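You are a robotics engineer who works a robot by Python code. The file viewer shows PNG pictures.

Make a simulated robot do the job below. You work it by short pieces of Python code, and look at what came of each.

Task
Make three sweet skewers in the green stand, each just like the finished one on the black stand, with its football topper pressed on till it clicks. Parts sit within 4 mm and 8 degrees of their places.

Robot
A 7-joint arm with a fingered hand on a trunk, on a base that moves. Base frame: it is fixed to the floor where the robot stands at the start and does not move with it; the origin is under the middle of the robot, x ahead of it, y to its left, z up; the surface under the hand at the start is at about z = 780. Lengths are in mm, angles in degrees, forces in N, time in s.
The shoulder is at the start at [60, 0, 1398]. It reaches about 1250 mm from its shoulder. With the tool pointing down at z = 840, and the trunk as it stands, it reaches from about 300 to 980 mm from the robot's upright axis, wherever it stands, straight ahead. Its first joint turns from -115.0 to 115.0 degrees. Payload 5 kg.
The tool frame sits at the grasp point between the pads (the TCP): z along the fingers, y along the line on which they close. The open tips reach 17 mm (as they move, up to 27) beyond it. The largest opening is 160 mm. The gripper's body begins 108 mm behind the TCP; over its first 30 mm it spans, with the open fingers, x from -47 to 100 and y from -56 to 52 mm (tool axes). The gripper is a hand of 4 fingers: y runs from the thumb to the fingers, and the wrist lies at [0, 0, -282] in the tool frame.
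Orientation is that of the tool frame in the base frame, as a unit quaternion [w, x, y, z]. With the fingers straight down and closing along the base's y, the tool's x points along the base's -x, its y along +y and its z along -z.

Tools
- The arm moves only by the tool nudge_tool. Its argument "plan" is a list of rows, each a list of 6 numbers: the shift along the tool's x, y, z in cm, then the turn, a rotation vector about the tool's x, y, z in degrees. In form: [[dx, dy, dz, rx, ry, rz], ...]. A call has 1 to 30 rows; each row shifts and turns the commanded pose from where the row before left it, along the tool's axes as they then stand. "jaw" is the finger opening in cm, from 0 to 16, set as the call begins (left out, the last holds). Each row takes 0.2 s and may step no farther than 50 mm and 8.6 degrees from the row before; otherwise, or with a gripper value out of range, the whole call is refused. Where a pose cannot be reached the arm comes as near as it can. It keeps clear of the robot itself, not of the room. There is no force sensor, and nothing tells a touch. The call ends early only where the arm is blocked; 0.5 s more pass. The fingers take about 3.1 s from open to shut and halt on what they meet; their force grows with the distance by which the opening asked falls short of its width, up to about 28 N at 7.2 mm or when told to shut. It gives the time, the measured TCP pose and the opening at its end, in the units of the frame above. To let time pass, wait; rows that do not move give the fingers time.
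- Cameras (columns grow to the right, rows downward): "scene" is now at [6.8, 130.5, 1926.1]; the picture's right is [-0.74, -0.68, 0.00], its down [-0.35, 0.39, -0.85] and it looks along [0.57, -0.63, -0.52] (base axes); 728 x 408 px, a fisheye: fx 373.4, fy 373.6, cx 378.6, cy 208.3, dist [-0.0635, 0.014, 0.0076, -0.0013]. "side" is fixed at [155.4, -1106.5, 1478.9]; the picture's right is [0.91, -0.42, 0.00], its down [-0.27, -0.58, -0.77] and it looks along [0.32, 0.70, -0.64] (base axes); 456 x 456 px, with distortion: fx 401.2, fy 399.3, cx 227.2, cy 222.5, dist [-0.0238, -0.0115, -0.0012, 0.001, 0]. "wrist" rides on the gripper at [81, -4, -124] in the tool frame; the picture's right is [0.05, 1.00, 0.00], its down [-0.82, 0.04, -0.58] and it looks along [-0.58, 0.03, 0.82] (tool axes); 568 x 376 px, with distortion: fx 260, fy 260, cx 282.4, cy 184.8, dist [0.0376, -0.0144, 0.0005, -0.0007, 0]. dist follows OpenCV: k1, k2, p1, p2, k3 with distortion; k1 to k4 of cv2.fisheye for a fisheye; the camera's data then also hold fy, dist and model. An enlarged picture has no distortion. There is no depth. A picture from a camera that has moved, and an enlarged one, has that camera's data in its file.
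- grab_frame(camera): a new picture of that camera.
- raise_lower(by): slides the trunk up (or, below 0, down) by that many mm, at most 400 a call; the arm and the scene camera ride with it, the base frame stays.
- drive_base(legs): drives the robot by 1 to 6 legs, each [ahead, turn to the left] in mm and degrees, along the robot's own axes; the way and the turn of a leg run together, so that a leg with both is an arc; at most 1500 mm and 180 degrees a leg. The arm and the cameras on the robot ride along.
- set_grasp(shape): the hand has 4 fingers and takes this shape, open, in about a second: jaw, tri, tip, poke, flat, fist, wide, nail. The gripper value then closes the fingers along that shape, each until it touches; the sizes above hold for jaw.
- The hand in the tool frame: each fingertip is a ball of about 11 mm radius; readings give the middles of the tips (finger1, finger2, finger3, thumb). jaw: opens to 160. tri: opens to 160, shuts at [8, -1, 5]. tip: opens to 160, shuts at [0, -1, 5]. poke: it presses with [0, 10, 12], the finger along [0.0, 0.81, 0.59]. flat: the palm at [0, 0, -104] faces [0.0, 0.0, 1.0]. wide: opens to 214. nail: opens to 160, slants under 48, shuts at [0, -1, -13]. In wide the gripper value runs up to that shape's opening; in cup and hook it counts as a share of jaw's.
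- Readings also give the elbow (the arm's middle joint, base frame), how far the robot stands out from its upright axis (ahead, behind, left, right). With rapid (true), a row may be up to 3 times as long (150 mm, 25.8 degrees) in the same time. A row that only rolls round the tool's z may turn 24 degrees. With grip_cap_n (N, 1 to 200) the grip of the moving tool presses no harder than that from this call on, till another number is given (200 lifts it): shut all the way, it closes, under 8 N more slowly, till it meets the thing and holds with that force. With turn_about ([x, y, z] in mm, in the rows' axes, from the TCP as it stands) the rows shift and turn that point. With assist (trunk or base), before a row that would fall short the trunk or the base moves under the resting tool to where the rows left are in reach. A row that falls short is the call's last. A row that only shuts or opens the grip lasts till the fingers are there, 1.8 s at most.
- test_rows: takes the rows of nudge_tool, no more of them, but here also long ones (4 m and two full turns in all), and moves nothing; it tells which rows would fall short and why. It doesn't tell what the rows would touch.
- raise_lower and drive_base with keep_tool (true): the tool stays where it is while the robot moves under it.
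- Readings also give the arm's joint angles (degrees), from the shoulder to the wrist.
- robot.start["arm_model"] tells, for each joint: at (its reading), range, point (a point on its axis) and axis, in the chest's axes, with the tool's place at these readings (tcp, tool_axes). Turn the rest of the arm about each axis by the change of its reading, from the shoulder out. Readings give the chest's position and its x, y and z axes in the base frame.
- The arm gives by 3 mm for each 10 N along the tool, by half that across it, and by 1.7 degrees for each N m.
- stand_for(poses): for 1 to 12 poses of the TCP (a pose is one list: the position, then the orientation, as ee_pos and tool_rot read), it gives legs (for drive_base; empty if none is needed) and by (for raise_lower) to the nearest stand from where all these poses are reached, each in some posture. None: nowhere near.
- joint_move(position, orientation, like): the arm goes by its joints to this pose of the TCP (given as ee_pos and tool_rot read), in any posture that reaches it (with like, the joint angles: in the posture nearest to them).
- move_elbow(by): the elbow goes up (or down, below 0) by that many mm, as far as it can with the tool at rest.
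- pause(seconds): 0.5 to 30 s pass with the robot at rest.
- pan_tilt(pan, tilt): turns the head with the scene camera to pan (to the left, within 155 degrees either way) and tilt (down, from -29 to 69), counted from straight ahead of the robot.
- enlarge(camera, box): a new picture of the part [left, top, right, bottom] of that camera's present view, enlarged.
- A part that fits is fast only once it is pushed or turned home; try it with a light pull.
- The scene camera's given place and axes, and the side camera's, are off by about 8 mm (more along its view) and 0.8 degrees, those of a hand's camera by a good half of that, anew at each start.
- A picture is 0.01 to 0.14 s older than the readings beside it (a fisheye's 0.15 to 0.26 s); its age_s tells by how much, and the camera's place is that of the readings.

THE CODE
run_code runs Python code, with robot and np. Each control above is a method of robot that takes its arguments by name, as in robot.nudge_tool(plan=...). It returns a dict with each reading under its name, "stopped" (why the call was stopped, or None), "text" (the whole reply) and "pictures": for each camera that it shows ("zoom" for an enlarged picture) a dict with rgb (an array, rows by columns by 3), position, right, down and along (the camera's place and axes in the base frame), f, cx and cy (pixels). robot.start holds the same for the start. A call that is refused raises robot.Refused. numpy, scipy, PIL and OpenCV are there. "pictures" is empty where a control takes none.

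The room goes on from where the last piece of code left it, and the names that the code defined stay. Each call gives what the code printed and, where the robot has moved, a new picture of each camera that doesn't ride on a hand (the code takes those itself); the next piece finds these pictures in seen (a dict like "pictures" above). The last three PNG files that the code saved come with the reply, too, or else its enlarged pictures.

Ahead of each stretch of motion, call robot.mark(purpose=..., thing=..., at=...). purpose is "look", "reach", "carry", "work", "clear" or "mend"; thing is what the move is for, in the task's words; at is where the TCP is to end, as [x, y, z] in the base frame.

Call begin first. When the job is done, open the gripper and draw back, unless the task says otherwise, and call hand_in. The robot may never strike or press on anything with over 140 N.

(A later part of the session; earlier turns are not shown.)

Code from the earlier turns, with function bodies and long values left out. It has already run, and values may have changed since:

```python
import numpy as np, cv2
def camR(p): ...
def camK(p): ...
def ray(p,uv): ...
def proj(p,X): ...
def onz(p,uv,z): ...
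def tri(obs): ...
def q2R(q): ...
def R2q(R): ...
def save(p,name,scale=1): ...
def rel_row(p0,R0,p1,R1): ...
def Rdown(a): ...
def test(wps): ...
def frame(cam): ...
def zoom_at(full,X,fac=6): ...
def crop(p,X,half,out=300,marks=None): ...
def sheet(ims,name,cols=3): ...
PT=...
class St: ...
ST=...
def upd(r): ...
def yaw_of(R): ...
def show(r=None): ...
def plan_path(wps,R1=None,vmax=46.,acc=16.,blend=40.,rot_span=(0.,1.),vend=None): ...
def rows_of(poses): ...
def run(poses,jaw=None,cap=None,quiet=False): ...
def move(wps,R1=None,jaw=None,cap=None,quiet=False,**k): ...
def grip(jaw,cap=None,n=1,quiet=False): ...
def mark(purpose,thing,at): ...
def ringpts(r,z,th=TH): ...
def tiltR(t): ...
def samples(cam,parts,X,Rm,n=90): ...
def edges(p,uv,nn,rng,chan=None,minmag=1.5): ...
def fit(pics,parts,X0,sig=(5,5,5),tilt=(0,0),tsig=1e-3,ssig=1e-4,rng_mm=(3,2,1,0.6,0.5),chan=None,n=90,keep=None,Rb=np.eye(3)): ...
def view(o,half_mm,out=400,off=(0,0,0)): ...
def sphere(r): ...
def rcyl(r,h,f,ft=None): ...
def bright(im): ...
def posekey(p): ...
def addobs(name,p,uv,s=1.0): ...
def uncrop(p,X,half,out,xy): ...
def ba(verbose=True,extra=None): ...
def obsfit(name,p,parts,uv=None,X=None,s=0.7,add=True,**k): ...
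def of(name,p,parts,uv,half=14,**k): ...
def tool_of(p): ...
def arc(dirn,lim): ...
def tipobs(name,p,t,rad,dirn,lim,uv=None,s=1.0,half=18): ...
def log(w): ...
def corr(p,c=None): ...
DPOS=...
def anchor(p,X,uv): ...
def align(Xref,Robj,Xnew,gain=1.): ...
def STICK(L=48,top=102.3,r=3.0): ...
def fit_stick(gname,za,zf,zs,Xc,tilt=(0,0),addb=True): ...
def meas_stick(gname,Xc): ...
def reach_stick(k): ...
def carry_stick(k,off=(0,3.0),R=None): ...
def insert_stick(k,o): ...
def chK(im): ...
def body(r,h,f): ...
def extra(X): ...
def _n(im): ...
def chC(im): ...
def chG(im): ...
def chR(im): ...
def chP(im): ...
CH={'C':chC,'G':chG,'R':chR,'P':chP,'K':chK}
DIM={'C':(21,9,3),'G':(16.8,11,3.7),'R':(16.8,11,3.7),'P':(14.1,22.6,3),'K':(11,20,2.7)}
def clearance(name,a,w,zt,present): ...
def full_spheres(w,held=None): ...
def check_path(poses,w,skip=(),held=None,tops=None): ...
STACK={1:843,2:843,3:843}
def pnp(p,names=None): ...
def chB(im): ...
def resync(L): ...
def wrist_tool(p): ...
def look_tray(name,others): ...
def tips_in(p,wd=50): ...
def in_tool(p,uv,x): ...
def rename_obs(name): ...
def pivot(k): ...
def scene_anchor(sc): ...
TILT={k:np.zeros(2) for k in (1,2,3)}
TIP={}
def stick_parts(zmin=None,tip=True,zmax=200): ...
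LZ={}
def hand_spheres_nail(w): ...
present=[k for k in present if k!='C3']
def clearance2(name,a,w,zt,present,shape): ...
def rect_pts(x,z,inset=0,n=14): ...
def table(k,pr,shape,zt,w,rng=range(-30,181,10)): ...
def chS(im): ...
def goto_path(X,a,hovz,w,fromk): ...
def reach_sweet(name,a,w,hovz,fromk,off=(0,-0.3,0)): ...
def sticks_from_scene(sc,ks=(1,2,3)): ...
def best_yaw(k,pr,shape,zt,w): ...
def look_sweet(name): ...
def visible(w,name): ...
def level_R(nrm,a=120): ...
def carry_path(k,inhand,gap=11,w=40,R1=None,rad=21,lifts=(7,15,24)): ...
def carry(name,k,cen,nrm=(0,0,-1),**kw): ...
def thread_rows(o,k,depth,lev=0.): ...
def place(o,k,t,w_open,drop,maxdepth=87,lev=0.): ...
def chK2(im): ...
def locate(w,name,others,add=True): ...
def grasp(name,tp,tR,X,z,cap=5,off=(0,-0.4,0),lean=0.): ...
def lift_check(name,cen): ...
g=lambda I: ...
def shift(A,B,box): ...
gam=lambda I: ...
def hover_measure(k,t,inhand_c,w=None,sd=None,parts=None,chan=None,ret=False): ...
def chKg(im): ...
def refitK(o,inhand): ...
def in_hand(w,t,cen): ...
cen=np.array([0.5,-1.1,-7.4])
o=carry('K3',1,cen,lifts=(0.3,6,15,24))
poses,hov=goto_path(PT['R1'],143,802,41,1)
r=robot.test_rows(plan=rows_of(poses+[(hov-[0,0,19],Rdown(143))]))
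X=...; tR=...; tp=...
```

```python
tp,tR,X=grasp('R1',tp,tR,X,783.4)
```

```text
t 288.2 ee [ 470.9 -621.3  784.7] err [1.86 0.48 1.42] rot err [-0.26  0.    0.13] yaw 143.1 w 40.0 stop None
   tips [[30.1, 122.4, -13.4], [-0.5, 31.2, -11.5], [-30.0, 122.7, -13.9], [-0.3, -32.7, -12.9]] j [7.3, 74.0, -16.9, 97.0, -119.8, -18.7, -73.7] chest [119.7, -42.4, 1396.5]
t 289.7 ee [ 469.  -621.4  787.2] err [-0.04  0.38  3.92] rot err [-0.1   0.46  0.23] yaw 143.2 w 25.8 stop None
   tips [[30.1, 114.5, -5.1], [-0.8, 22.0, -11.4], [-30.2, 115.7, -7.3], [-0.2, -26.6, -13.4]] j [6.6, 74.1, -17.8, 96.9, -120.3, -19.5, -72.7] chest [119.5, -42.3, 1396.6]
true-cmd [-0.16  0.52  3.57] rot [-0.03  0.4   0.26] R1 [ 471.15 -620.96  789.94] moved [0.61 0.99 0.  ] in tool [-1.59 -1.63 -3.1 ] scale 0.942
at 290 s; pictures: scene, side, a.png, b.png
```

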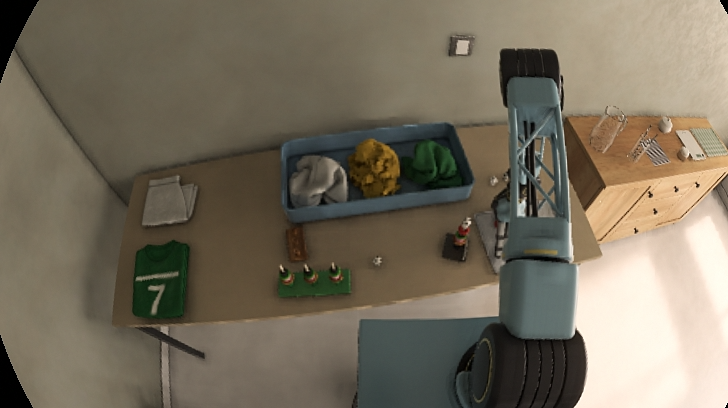

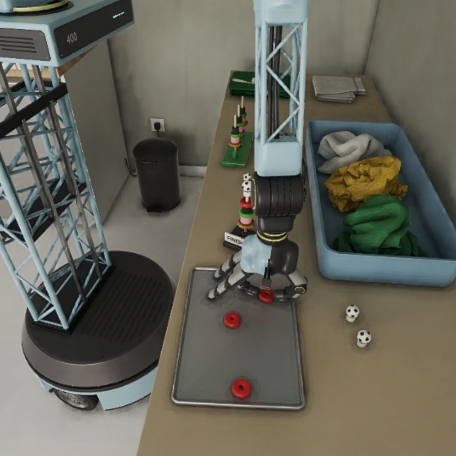

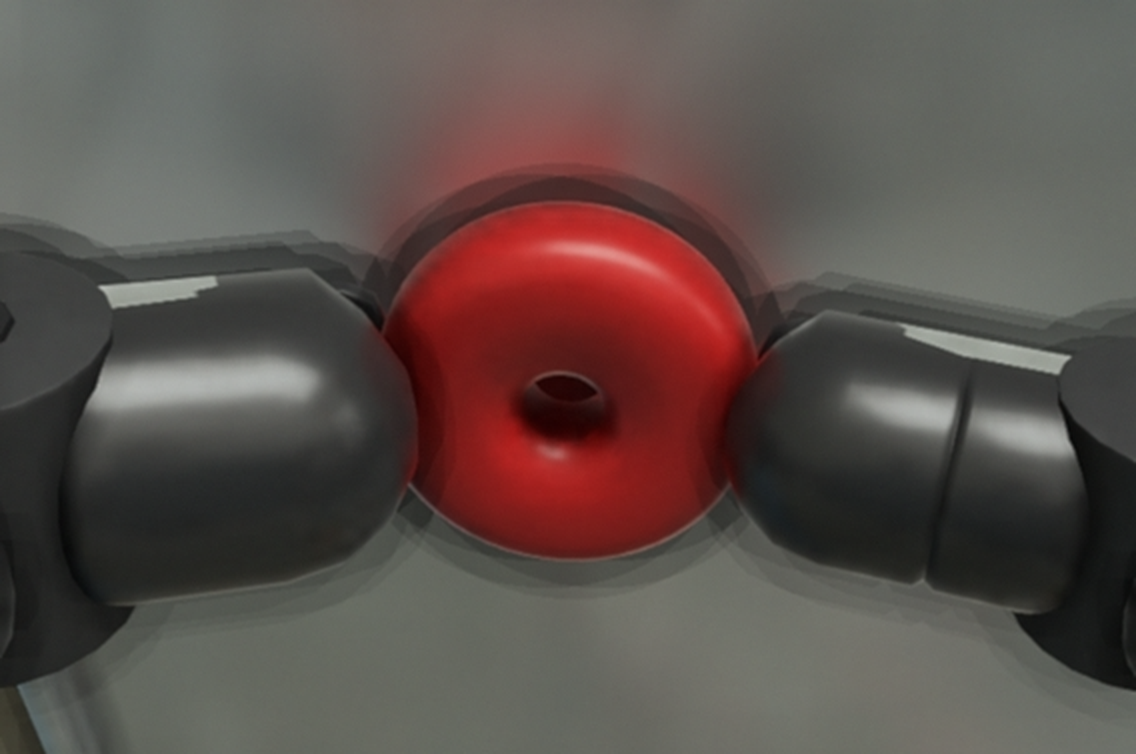

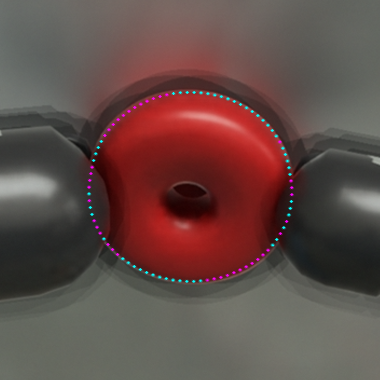

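```python
cen,nrm=lift_check('R1',np.array([-0.5,-1.5,-5.0]))
```

```text
t 290.8 ee [ 470.3 -621.9  807.4] err [ 1.26 -0.12  0.12] rot err [-0.36 -0.05  0.34] yaw 143.3 w 23.6 stop None
   tips [[30.5, 106.6, -1.6], [0.4, 21.0, -12.4], [-29.8, 100.4, 2.3], [-0.2, -26.6, -13.4]] j [6.4, 71.6, -18.0, 98.8, -120.2, -19.7, -73.2] chest [119.6, -42.6, 1396.5]
in hand [-0.74 -1.66 -2.65] normal [ 0.01 -0.15 -0.99] [(149, 200, 0.36)]
at 291 s; pictures: scene, side, b.png
```

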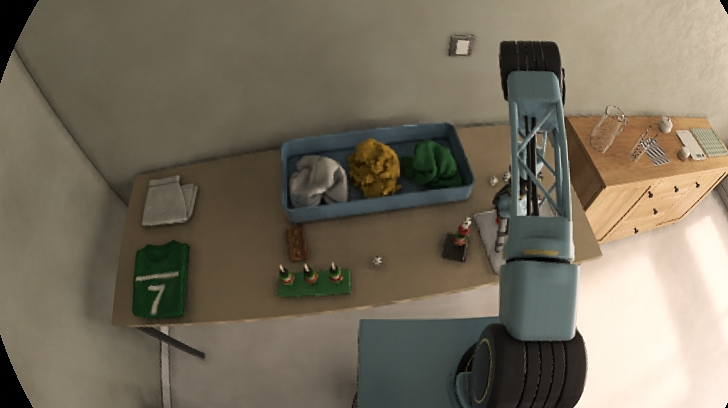

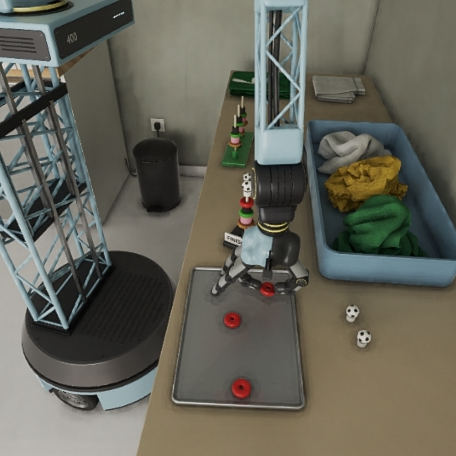

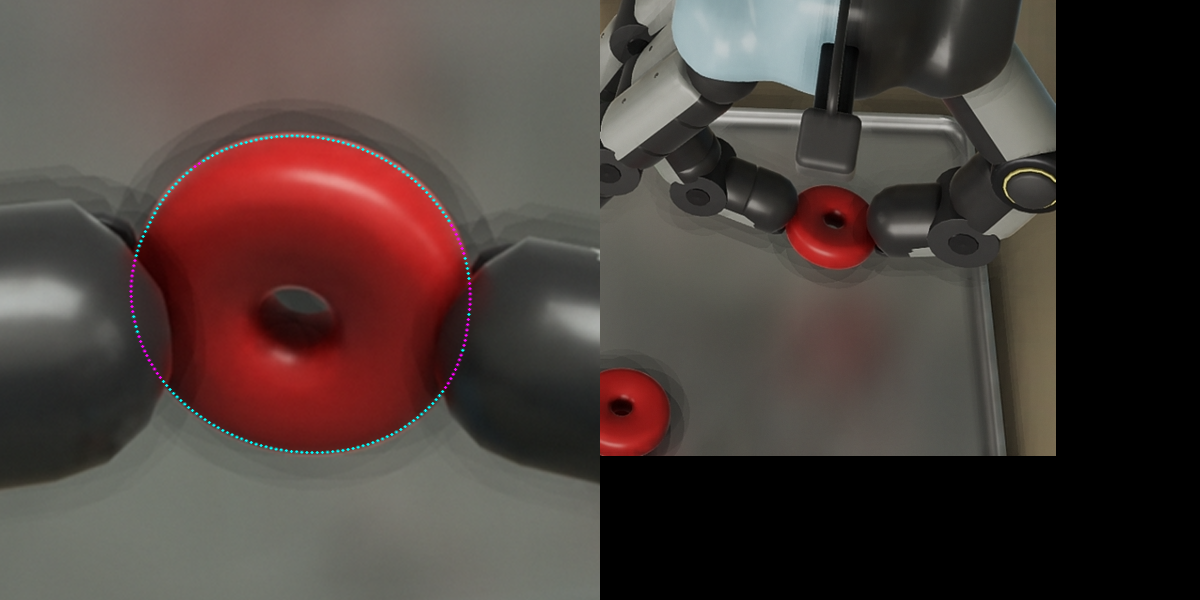

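```python
o=carry('R1',3,np.array([-0.5,-1.8,-3.5]),nrm=np.array([0.0,-0.16,-0.99]),lifts=())
```

```text
23 rows; lead 130 1025 {'sample': 19, 'bstand': 71, 'stick1': 57, 'stack1': 92, 'stick2': 52, 'stack2': 59}
t 296.1 ee [740.3  64.4 957.5] err [ 1.24  1.21 -0.8 ] rot err [-0.19 -0.07  0.24] yaw 120.3 w 22.9 stop None
   tips [[30.5, 99.4, 2.2], [0.5, 21.9, -11.3], [-29.8, 100.4, 2.3], [-0.1, -27.1, -14.2]] j [-84.2, 58.4, -31.9, 113.1, -124.0, -21.3, 32.6] chest [121.6, -43.2, 1397.7]
stick tilt [-0.66  0.44] tip [740.28  63.58 944.62] vs head [ 0.08  0.3  -0.3 ] [(61, 74, 0.25), (36, 36, 0.33)]
top item off axis [-0.75  0.21  0.  ] [(48, 90, 0.37)] [(32, 160, 0.62)] shift by item [-3.52 -0.92  0.14] by shaft [-3.03 -1.04  0.16]
wrist shift [3.58 0.86 0.  ] [(15, 15, 0.14)]
held [742.2   64.31 959.28] in tool [-0.62 -1.69 -2.84] tilt [-0.49  0.03] [(121, 160, 0.26), (51, 160, 0.5)] hole-tip [1.97 0.73 9.16]  true-cmd [ 1.99  1.86 -2.09]
at 296 s; pictures: scene, side, a.png
```

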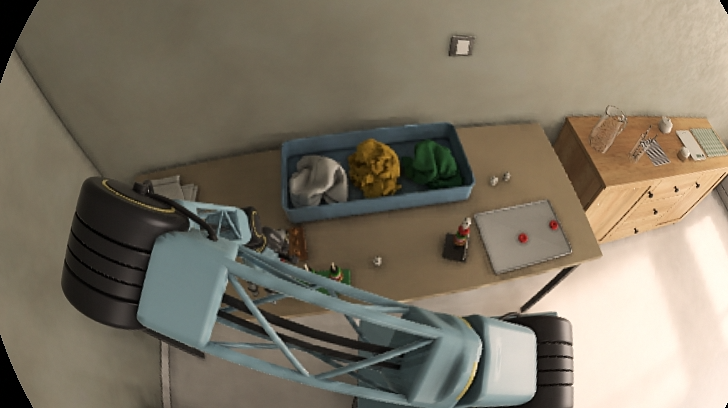

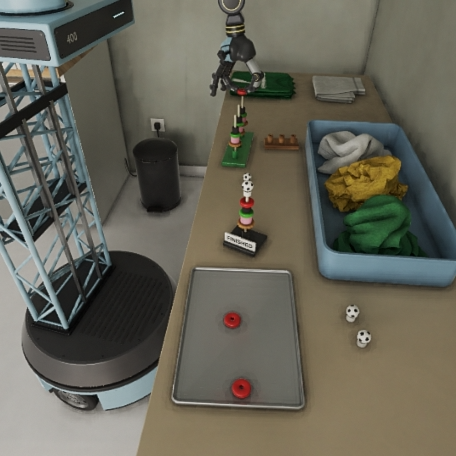

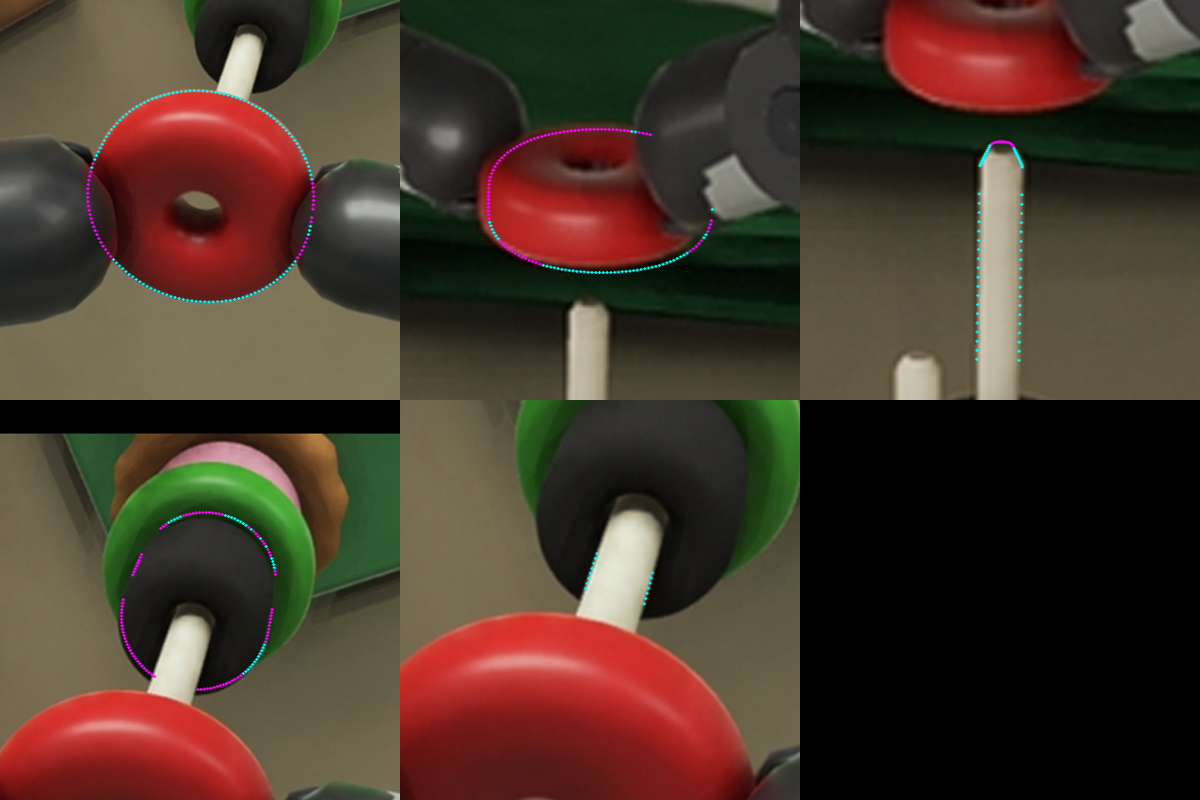

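```python
def chRl(im): return (im[...,0]-im[...,1])*1.0
def chGl(im): return (im[...,1]-0.5*(im[...,0]+im[...,2]))*1.5
def hover_measure(k,t,inhand_c,w=None,sd=None,parts=None,chan=None,ret=False):
    w=w or frame('wrist'); sd=sd or frame('side'); DPOS.pop(posekey(w),None)
    tp_,tR_=tool_of(w); X0=tp_+tR_@np.array(inhand_c,float)
    zs=zoom_at(sd,TIP[k]-[0,0,25]); zmin=STACK[k]-pivot(k)[2]+4
    zlow=np.r_[PT['g%d'%k][:2],STACK[k]]; za=zoom_at(w,zlow,3.5); zb=zoom_at(w,X0,3.2); ST.last=(w,zs,za,zb)
    s=fit([zs,ST.zc],[stick_parts(zmin=zmin),stick_parts(zmin=zmin,tip=False)],pivot(k),sig=(.4,.4,.3),tilt=TILT[k],tsig=2,chan=bright,n=160,rng_mm=(3,2,1.2,.8,.6))
    tip=s.X+s.R@[0,0,137.9]; print('stick tilt',s.tilt,'tip',tip,'vs head',tip-TIP[k],s.stat)
    a=fit([za],stick_parts(zmin=zmin,tip=False,zmax=zmin+14),s.X,sig=(3,3 ,.001),tilt=s.tilt,chan=bright,n=200,rng_mm=(3.5,2.5,1.5,1,.6,.4))
    sh=s.X-a.X; ims=view(a,30,400,(0,0,STACK[k]+15-s.X[2]))
    tt='G'; Xi=s.X+s.R@[0,0,LZ[tt]-s.X[2]]
    i1=fit([ST.zc],body(*DIM[tt]),Xi,sig=(2,2,.001),tilt=s.tilt,chan=CH[tt],rng_mm=(2,1.2,.8,.6))
    i2=fit([za],body(*DIM[tt]),i1.X,sig=(3,3,.001),tilt=s.tilt,chan=CH[tt],rng_mm=(3.5,2.5,1.5,1,.6),n=160)
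    s2=i1.X-i2.X; print('item off axis',i1.X-Xi,i1.stat,i2.stat,'shift by item',tR_.T@s2,'by shaft',tR_.T@sh)
    ex=tR_[:,0]; sh=sh-ex*(sh@ex)+ex*(s2@ex); sh[2]=0; ims=view(i2,30,400)+ims+view(i1,30,400)
    DPOS[posekey(w)]=sh; print('wrist shift',sh,a.stat)
    X0=X0+sh; pa=parts or body(*DIM[t]); ch=chan or chRl
    o=fit([zb],pa,X0,sig=(3,3,1),chan=ch,n=160,rng_mm=(3,2,1))
    o=fit([zb,zs],pa,o.X,sig=(3,3,3),tsig=4,chan=ch,n=160,rng_mm=(2.5,1.5,1,.7))
    h=DIM[t][1]/2; o.low=o.X+o.R@[0,0,-h]; o.tip=tip; o.stick=s
    print('held',o.X,'in tool',tR_.T@(o.X-tp_-sh),'tilt',o.tilt,o.stat,'hole-tip',o.low-tip,' true-cmd',tp_+sh-ST.cp)
    sheet(view(o,30,400)+view(s,30,400,s.R@[0,0,130])[:1]+ims,'a.png',3)
    return o
o=hover_measure(3,'R',np.array([-0.5,-1.8,-3.5])); print(ST.r['elbow'],ST.r['stands out'])
```

```text
stick tilt [-0.67  0.44] tip [740.28  63.58 944.62] vs head [ 0.08  0.3  -0.31] [(61, 74, 0.26), (36, 36, 0.33)]
item off axis [-0.12 -0.15 -0.  ] [(58, 90, 0.44)] [(84, 160, 0.55)] shift by item [-2.37 -1.04  0.16] by shaft [-3.08 -1.05  0.16]
wrist shift [2.58 0.27 0.  ] [(18, 18, 0.13)]
held [740.46  63.5  960.54] in tool [ 0.13 -1.72 -4.12] tilt [-0.63  0.89] [(121, 160, 0.2), (123, 160, 0.2)] hole-tip [ 0.24 -0.17 10.43]  true-cmd [ 0.99  1.28 -2.09]
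[500.2, 214.3, 1625.6] [491.0, 310.0, 558.0, 350.0]
at 296 s; pictures: a.png
```

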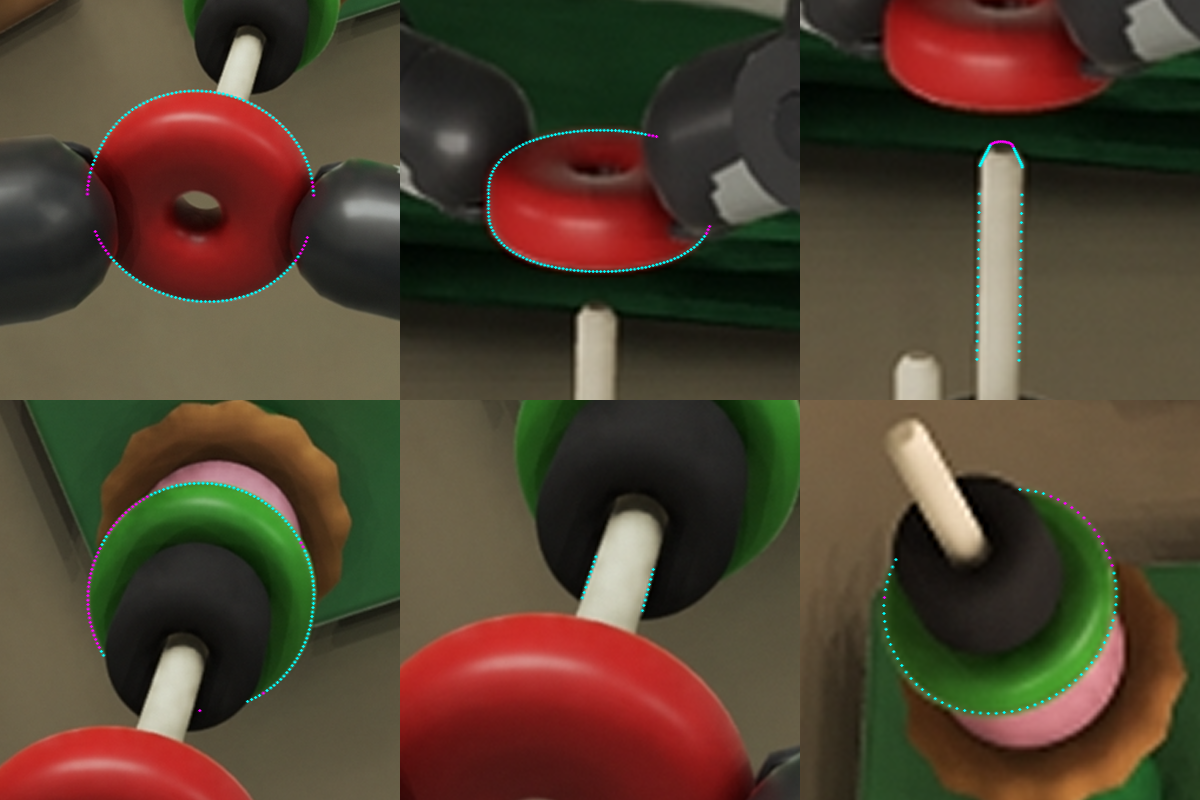

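```python
place(o,3,'R',41,2.0)
```

```text
t 297.8 ee [738.9  64.2 934.1] err [-0.07  0.96 -0.77] rot err [-0.08 -0.04  0.25] yaw 120.2 w 22.9 stop None
   tips [[30.5, 99.4, 2.2], [0.5, 21.9, -11.3], [-29.8, 100.4, 2.3], [-0.1, -27.1, -14.2]] j [-82.4, 60.3, -29.5, 112.0, -122.9, -19.2, 31.6] chest [120.7, -42.6, 1399.3]
shift in hand [ 0.17  0.   -0.  ]
t 298.7 ee [739.8  64.1 909.3] err [ 0.55  1.08 -1.3 ] rot err [-0.11  0.07  0.24] yaw 120.3 w 22.9 stop None
   tips [[30.5, 99.4, 2.2], [0.5, 21.9, -11.3], [-29.8, 100.4, 2.3], [-0.1, -27.1, -14.2]] j [-81.0, 62.5, -27.5, 110.8, -121.3, -17.6, 30.3] chest [120.7, -42.5, 1399.1]
t 300.4 ee [738.5  63.9 910. ] err [-0.75  0.88 -0.6 ] rot err [-0.08 -0.04  0.25] yaw 120.2 w 41.0 stop None
   tips [[30.5, 119.9, -12.3], [0.4, 30.8, -11.9], [-29.4, 123.8, -13.8], [-0.5, -33.8, -13.7]] j [-80.9, 62.4, -27.4, 110.8, -121.3, -17.5, 30.3] chest [120.7, -42.4, 1399.1]
at 300 s; pictures: scene, side, a.png
```

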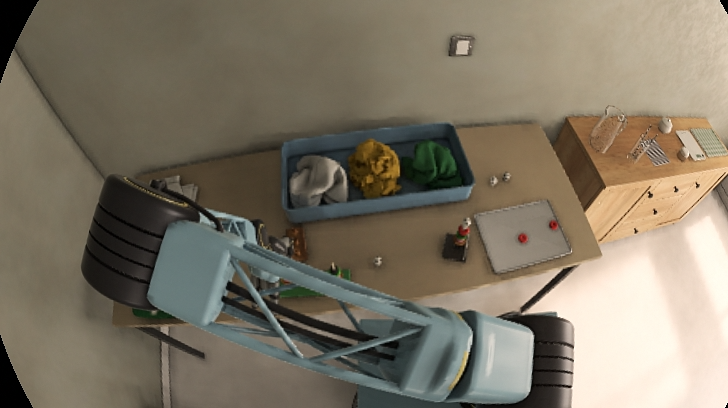

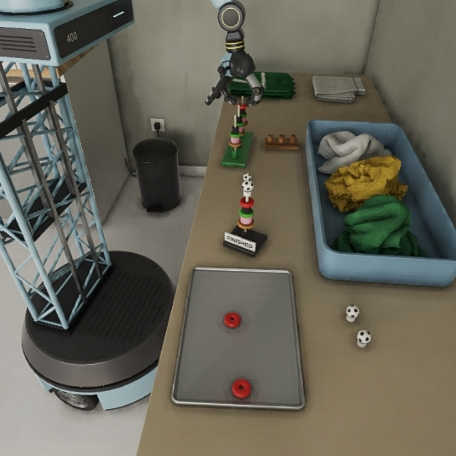

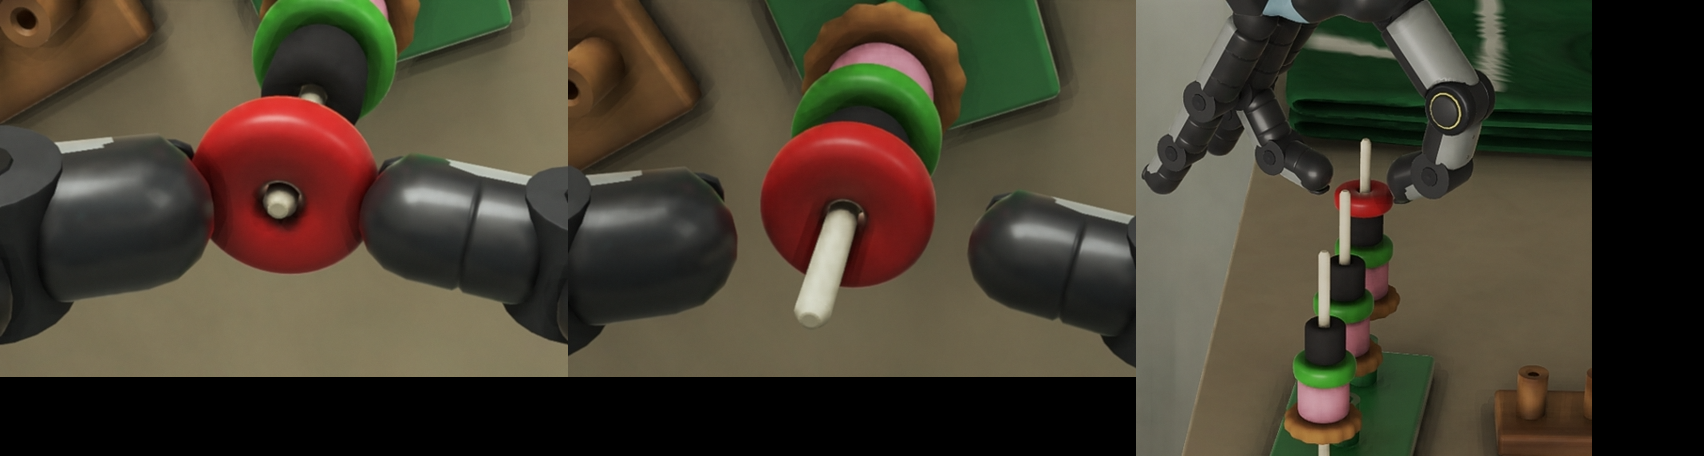

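```python
poses,hov=goto_path(PT['R2'],85,802,41,3)
r=robot.test_rows(plan=rows_of(poses+[(hov-[0,0,19],Rdown(85))])); print(r['text'][:400])
if 'every row' in r['text']:
    tp,tR,X=reach_sweet('R2',85,41,802,3)
    sc=frame('scene'); keepT=(dict(TIP),dict(TILT),ST.zc); sheet(sticks_from_scene(sc),'c.png')
```

```text
25 rows; lead 120 1008 {'sample': 18, 'bstand': 63, 'stick1': 59, 'stack1': 91, 'stick2': 45, 'stack2': 37}
every row is in reach
fingertips at the last pose, as now bent (base frame): [[356.0, -529.0, 796.0], [378.0, -622.0, 796.0], [416.0, -532.0, 798.0], [372.0, -685.0, 798.0]]
25 rows; lead 120 1008 {'sample': 18, 'bstand': 63, 'stick1': 59, 'stack1': 91, 'stick2': 45, 'stack2': 37}
t 305.8 ee [ 375.6 -654.1  801.6] err [ 1.2  -2.74 -0.4 ] rot err [0.   0.11 0.07] yaw 85.1 w 40.6 stop None
   tips [[30.4, 125.2, -15.4], [0.4, 30.8, -11.9], [-29.4, 123.8, -13.8], [-0.5, -33.8, -13.7]] j [0.2, 79.6, -37.1, 100.0, -94.2, -36.3, -37.5] chest [119.9, -42.5, 1396.1]
others []
true-cmd [ 1.02 -2.28  0.37] rot [-0.07  0.17  0.15] R2 [ 374.28 -651.61  789.95] moved [-0.1   0.05  0.  ] in tool [ 1.27  1.94 12.43] scale 0.995
stick 1 tilt [-1.59  1.52] tip [654.13 -58.23 944.78] [(62, 85, 0.48)]
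stick 2 tilt [-0.19  1.88] tip [699.41   4.79 944.86] [(83, 83, 0.31)]
stick 3 tilt [-0.66  0.38] tip [740.29  63.29 944.92] [(70, 70, 0.32)]
at 306 s; pictures: scene, side, a.png, b.png, c.png
```

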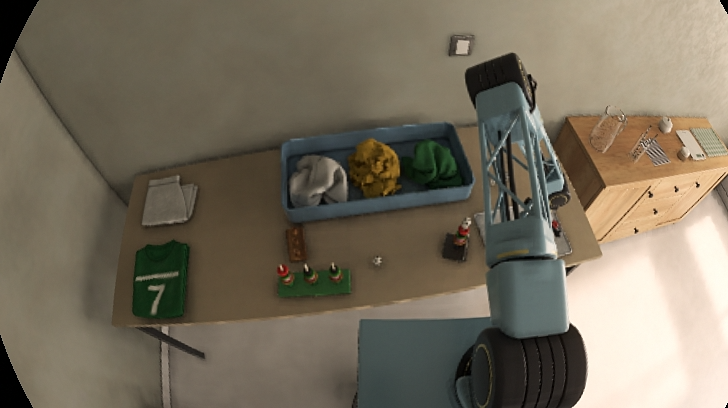

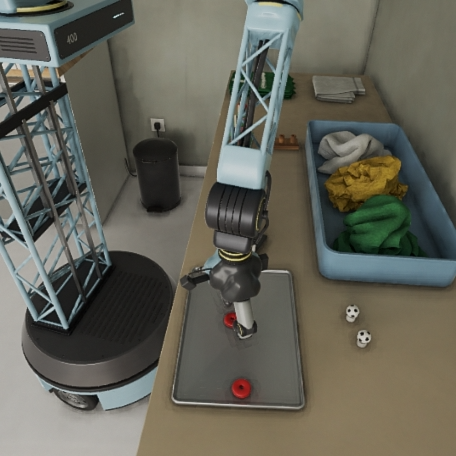

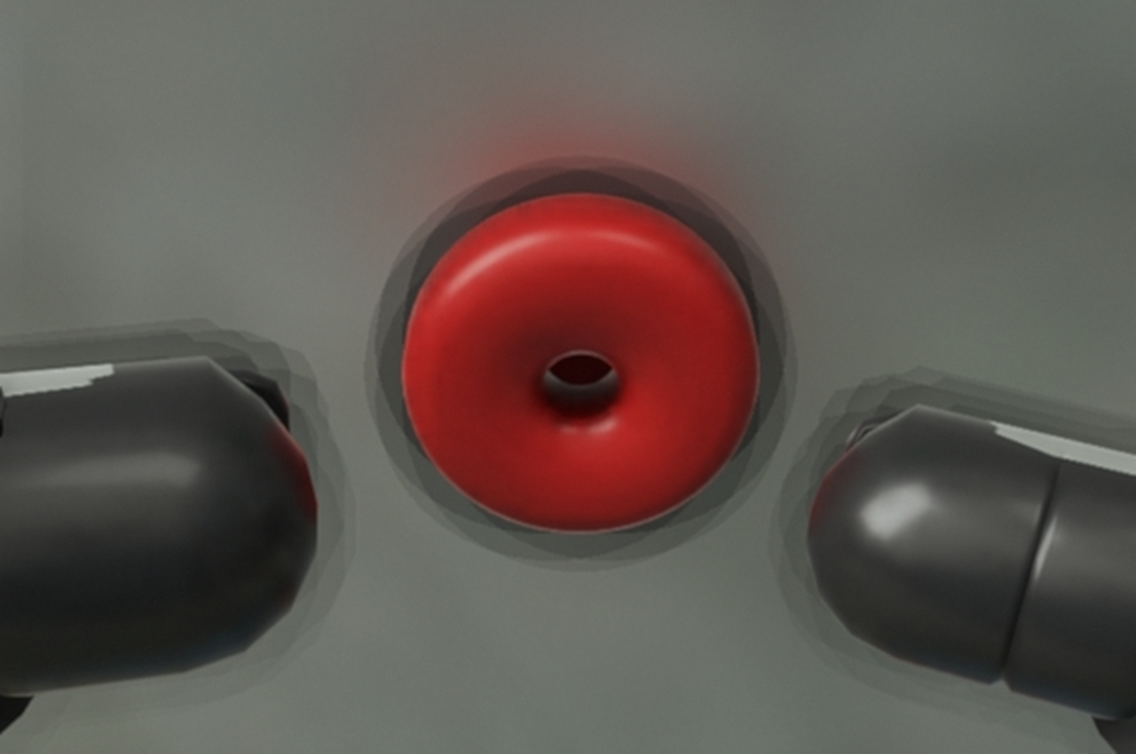

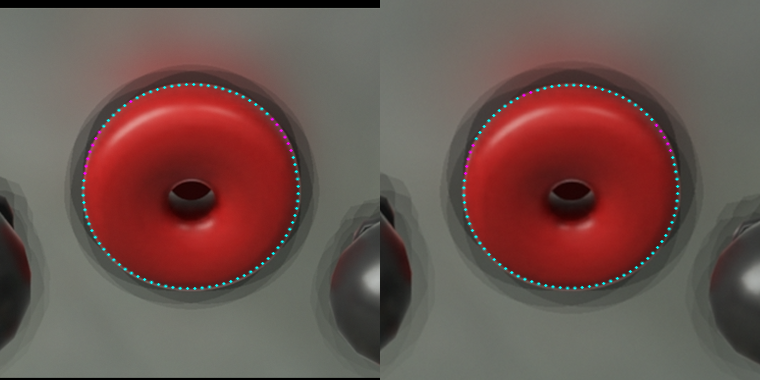

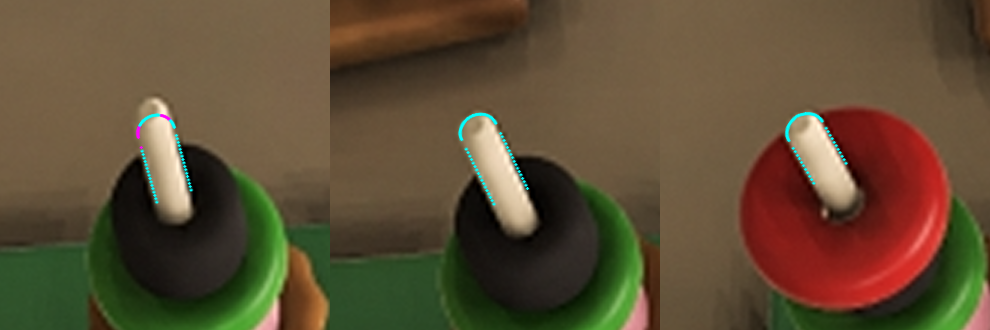

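```python
TIP[1]=keepT[0][1]; TILT[1]=keepT[1][1]
tp,tR,X=grasp('R2',tp,tR,X,783.3)
```

```text
t 306.9 ee [ 374.9 -650.4  784.9] err [ 1.61 -1.47  1.97] rot err [-0.22  0.24  0.3 ] yaw 85.3 w 40.6 stop None
   tips [[30.4, 125.2, -15.4], [0.4, 30.8, -11.9], [-29.4, 123.8, -13.8], [-0.5, -33.8, -13.7]] j [0.8, 81.1, -36.1, 99.1, -92.8, -35.4, -38.5] chest [119.9, -42.5, 1396.0]
t 308.4 ee [ 374.  -648.1  787. ] err [0.71 0.83 4.07] rot err [0.24 0.22 0.19] yaw 85.2 w 27.5 stop None
   tips [[30.2, 115.6, -6.8], [-0.6, 22.0, -12.9], [-30.2, 114.7, -6.4], [0.3, -26.8, -13.6]] j [0.8, 81.0, -36.2, 99.1, -93.3, -35.8, -38.2] chest [119.7, -42.1, 1396.1]
true-cmd [ 2.01 -0.99  3.27] rot [0.25 0.21 0.29] R2 [ 377.09 -651.68  789.95] moved [ 2.71 -0.02  0.  ] in tool [-1.91 -1.59 -3.77] scale 0.957
at 308 s; pictures: scene, side, a.png, b.png
```

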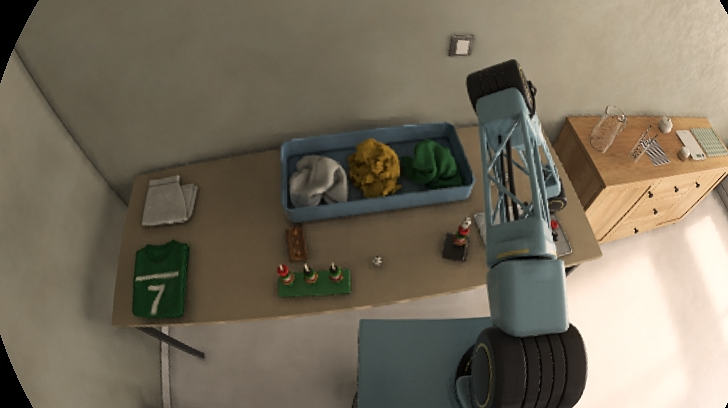

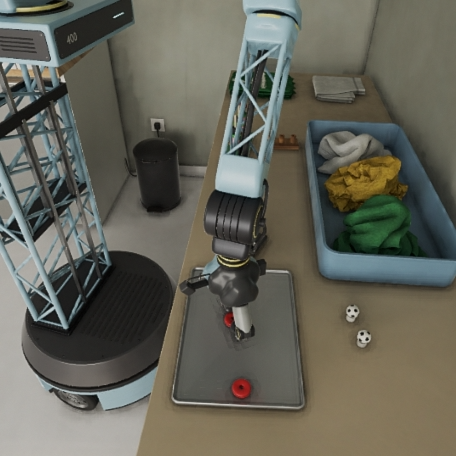

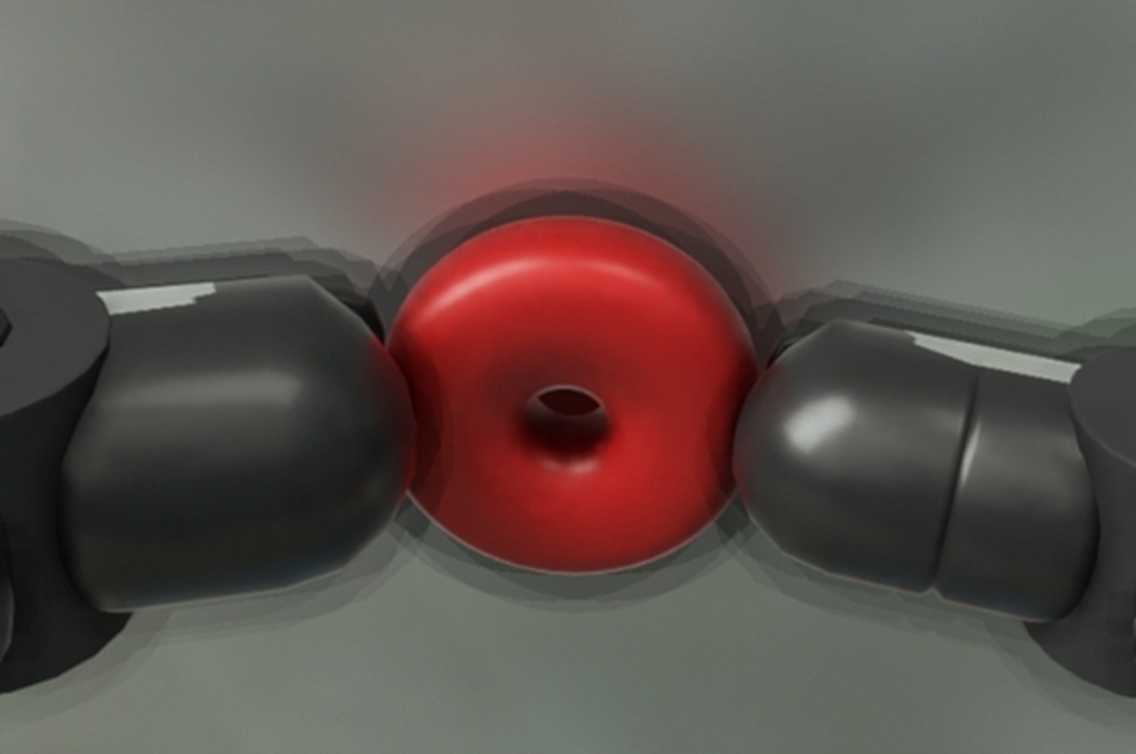

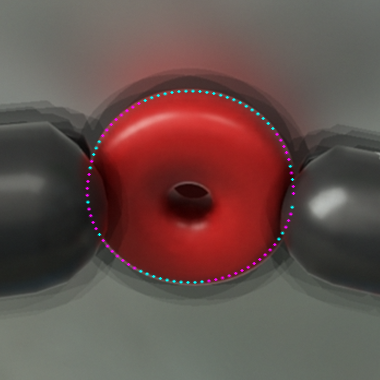

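```python
cen,nrm=lift_check('R2',np.array([-0.9,-1.5,-5.0]))
```

```text
t 309.4 ee [ 373.9 -651.   808. ] err [ 0.61 -2.07  1.07] rot err [-0.22  0.24  0.19] yaw 85.2 w 25.1 stop None
   tips [[30.4, 100.0, 3.2], [-0.2, 22.0, -11.8], [-29.9, 105.0, -0.2], [0.2, -27.3, -13.3]] j [0.2, 78.9, -37.1, 100.9, -94.0, -36.2, -38.1] chest [119.8, -42.3, 1396.0]
in hand [-2.19 -1.24 -2.65] normal [ 0.08 -0.13 -0.99] [(158, 200, 0.39)]
at 309 s; pictures: scene, side, b.png
```

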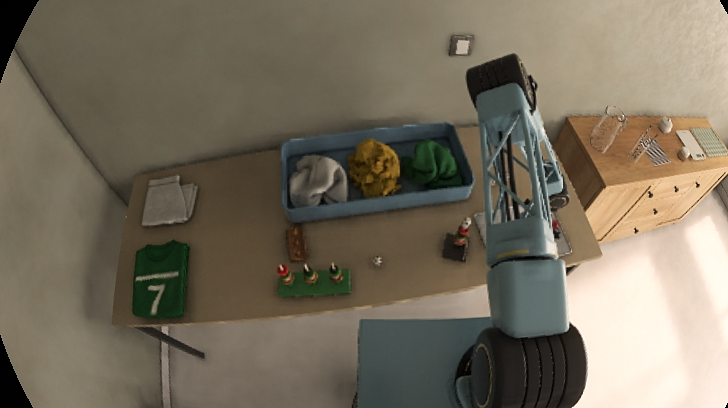

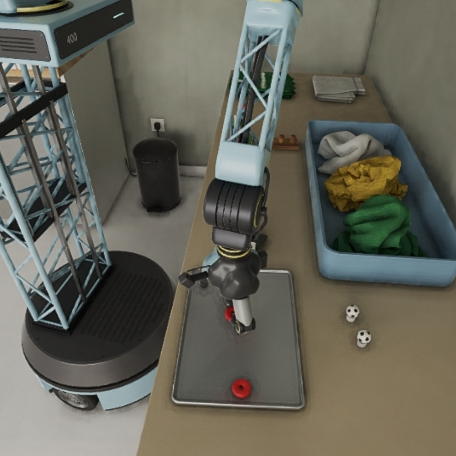

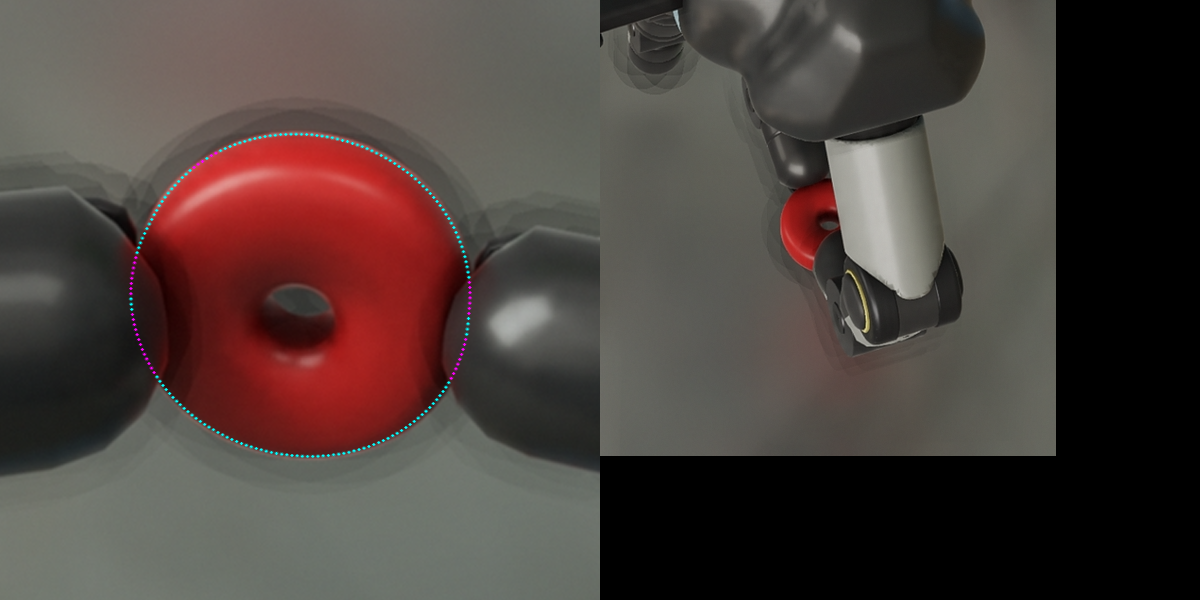

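```python
w=frame('wrist'); tp_,tR_=tool_of(w); X0=tp_+tR_@cen; z=zoom_at(w,X0,3.2)
o=fit([z],body(*DIM['R']),X0,sig=(3,3,1.0),tsig=12,chan=chRl,n=200,rng_mm=(3,2,1,.7)); c2=tR_.T@(o.X-tp_); n2=tR_.T@o.R[:,2]; print(c2,n2,o.stat)
o_=fit([z],body(*DIM['R']),X0,sig=(3,3,1.0),tsig=12,chan=chR,n=200,rng_mm=(3,2,1,.7)); c3=tR_.T@(o_.X-tp_); n3=tR_.T@o_.R[:,2]; print(c3,n3,o_.stat)
if abs(n3[0]-nrm[0])<0.04 and abs(c3[1]-cen[1])<0.7:
    o=carry('R2',2,np.array([-1.4,-1.4,-3.9]),nrm=np.array([0.07,-0.145,-0.99]),lifts=())
```

```text
[-1.26 -1.25 -4.16] [ 0.08 -0.12 -0.99] [(155, 200, 0.25)]
[-2.35 -1.21 -2.38] [ 0.08 -0.13 -0.99] [(152, 200, 0.39)]
22 rows; lead 130 1008 {'sample': 20, 'bstand': 62, 'stick1': 51, 'stack1': 61, 'stick3': 51, 'stack3': 44}
t 314.2 ee [697.7   4.8 955.4] err [ 0.26  1.03 -2.62] rot err [-0.09 -0.02  0.11] yaw 120.4 w 24.2 stop None
   tips [[30.4, 100.0, 3.2], [-0.2, 22.0, -11.8], [-30.2, 107.3, -1.6], [0.2, -27.3, -13.3]] j [-85.6, 60.4, -37.9, 118.3, -113.8, -25.9, 19.3] chest [120.9, -41.9, 1398.2]
stick tilt [-0.38  2.03] tip [699.23   5.14 944.2 ] vs head [-0.18  0.35 -0.66] [(57, 74, 0.36), (35, 35, 0.37)]
item off axis [-0.14  0.81 -0.  ] [(65, 90, 0.54)] [(84, 160, 0.48)] shift by item [-1.58  0.14 -0.13] by shaft [-2.07 -0.02 -0.15]
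wrist shift [1.38 0.79 0.  ] [(18, 18, 0.12)]
held [700.51   5.86 958.81] in tool [-1.82 -1.38 -3.59] tilt [-2.48  0.94] [(117, 160, 0.42), (84, 160, 0.35)] hole-tip [1.52 0.63 9.12]  true-cmd [ 0.85  1.78 -2.82]
at 314 s; pictures: scene, side, a.png
```

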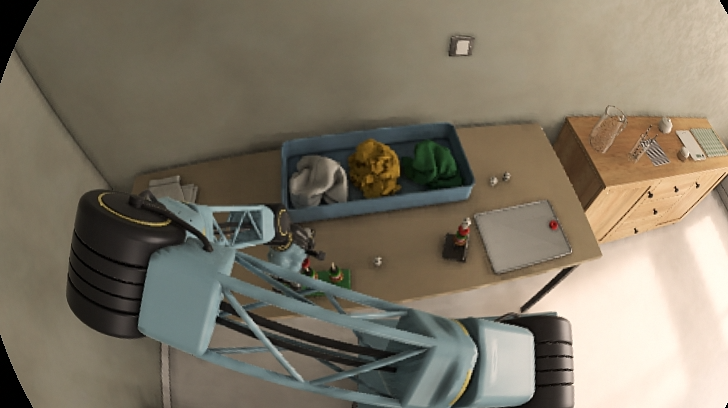

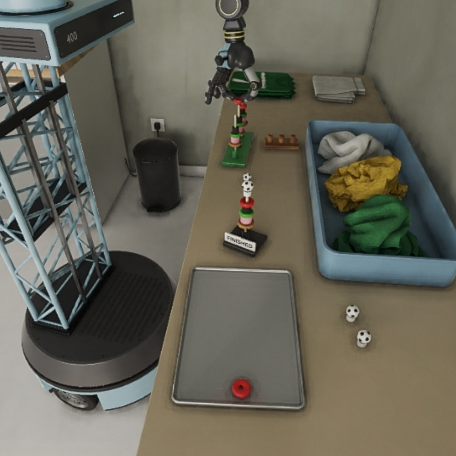

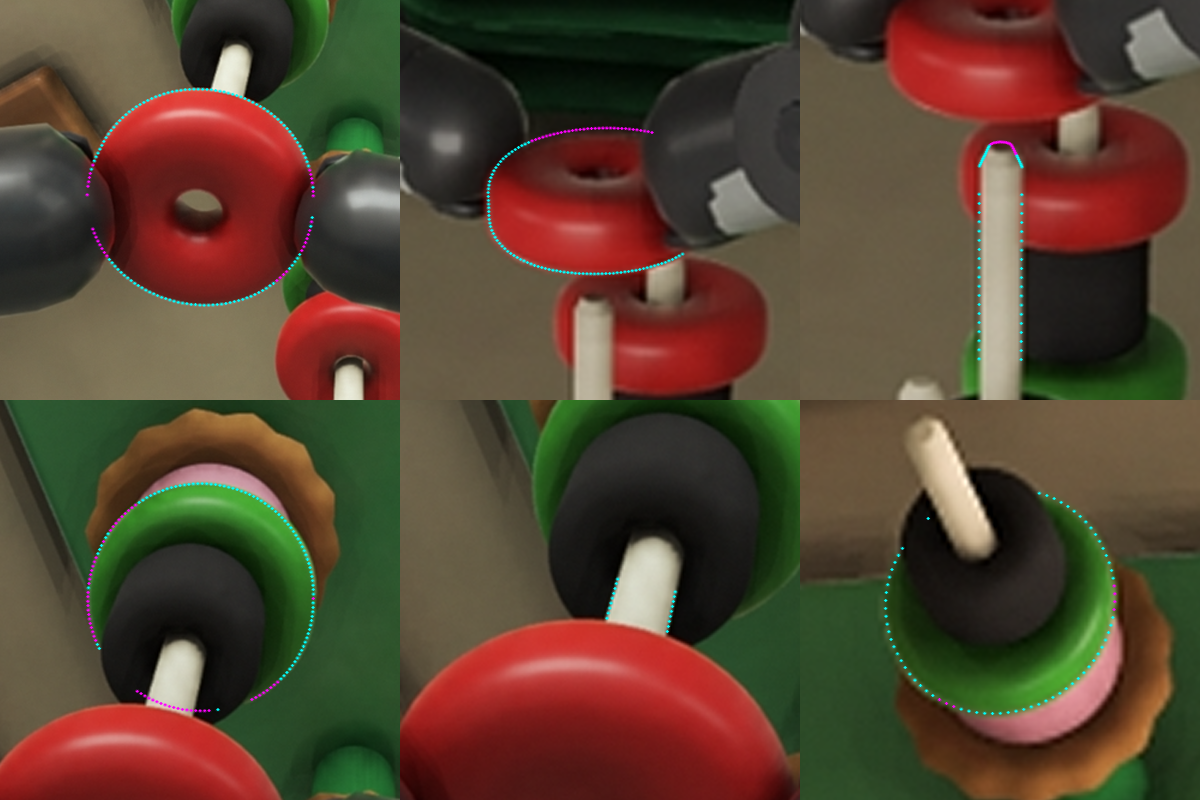

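```python
place(o,2,'R',41,2.0,lev=0.5)
```

```text
t 315.9 ee [695.3   3.6 934. ] err [-0.78  0.97 -1.96] rot err [-0.39 -0.15  0.02] yaw 120.4 w 24.2 stop None
   tips [[30.4, 100.0, 3.2], [-0.2, 22.0, -11.8], [-30.2, 107.3, -1.6], [0.2, -27.3, -13.3]] j [-84.3, 62.6, -36.5, 116.9, -113.0, -26.0, 18.8] chest [121.1, -41.9, 1398.2]
shift in hand [0.3  0.12 0.01]
t 317.0 ee [695.5   4.1 909.8] err [-0.68  2.33 -2.31] rot err [-0.37 -0.25  0.17] yaw 120.6 w 24.2 stop None
   tips [[30.4, 100.0, 3.2], [-0.2, 22.0, -11.8], [-30.2, 107.3, -1.6], [0.2, -27.3, -13.3]] j [-82.3, 64.3, -33.9, 115.6, -111.6, -23.9, 17.6] chest [120.8, -41.8, 1398.0]
t 318.6 ee [695.6   4.1 909.9] err [-0.58  2.33 -2.21] rot err [-0.37 -0.25  0.17] yaw 120.6 w 40.4 stop None
   tips [[30.4, 123.7, -14.0], [-0.5, 31.4, -12.2], [-30.7, 123.9, -14.2], [0.8, -33.6, -13.6]] j [-82.2, 64.2, -33.9, 115.7, -111.6, -23.8, 17.6] chest [120.9, -41.9, 1398.0]
at 319 s; pictures: scene, side, a.png
```

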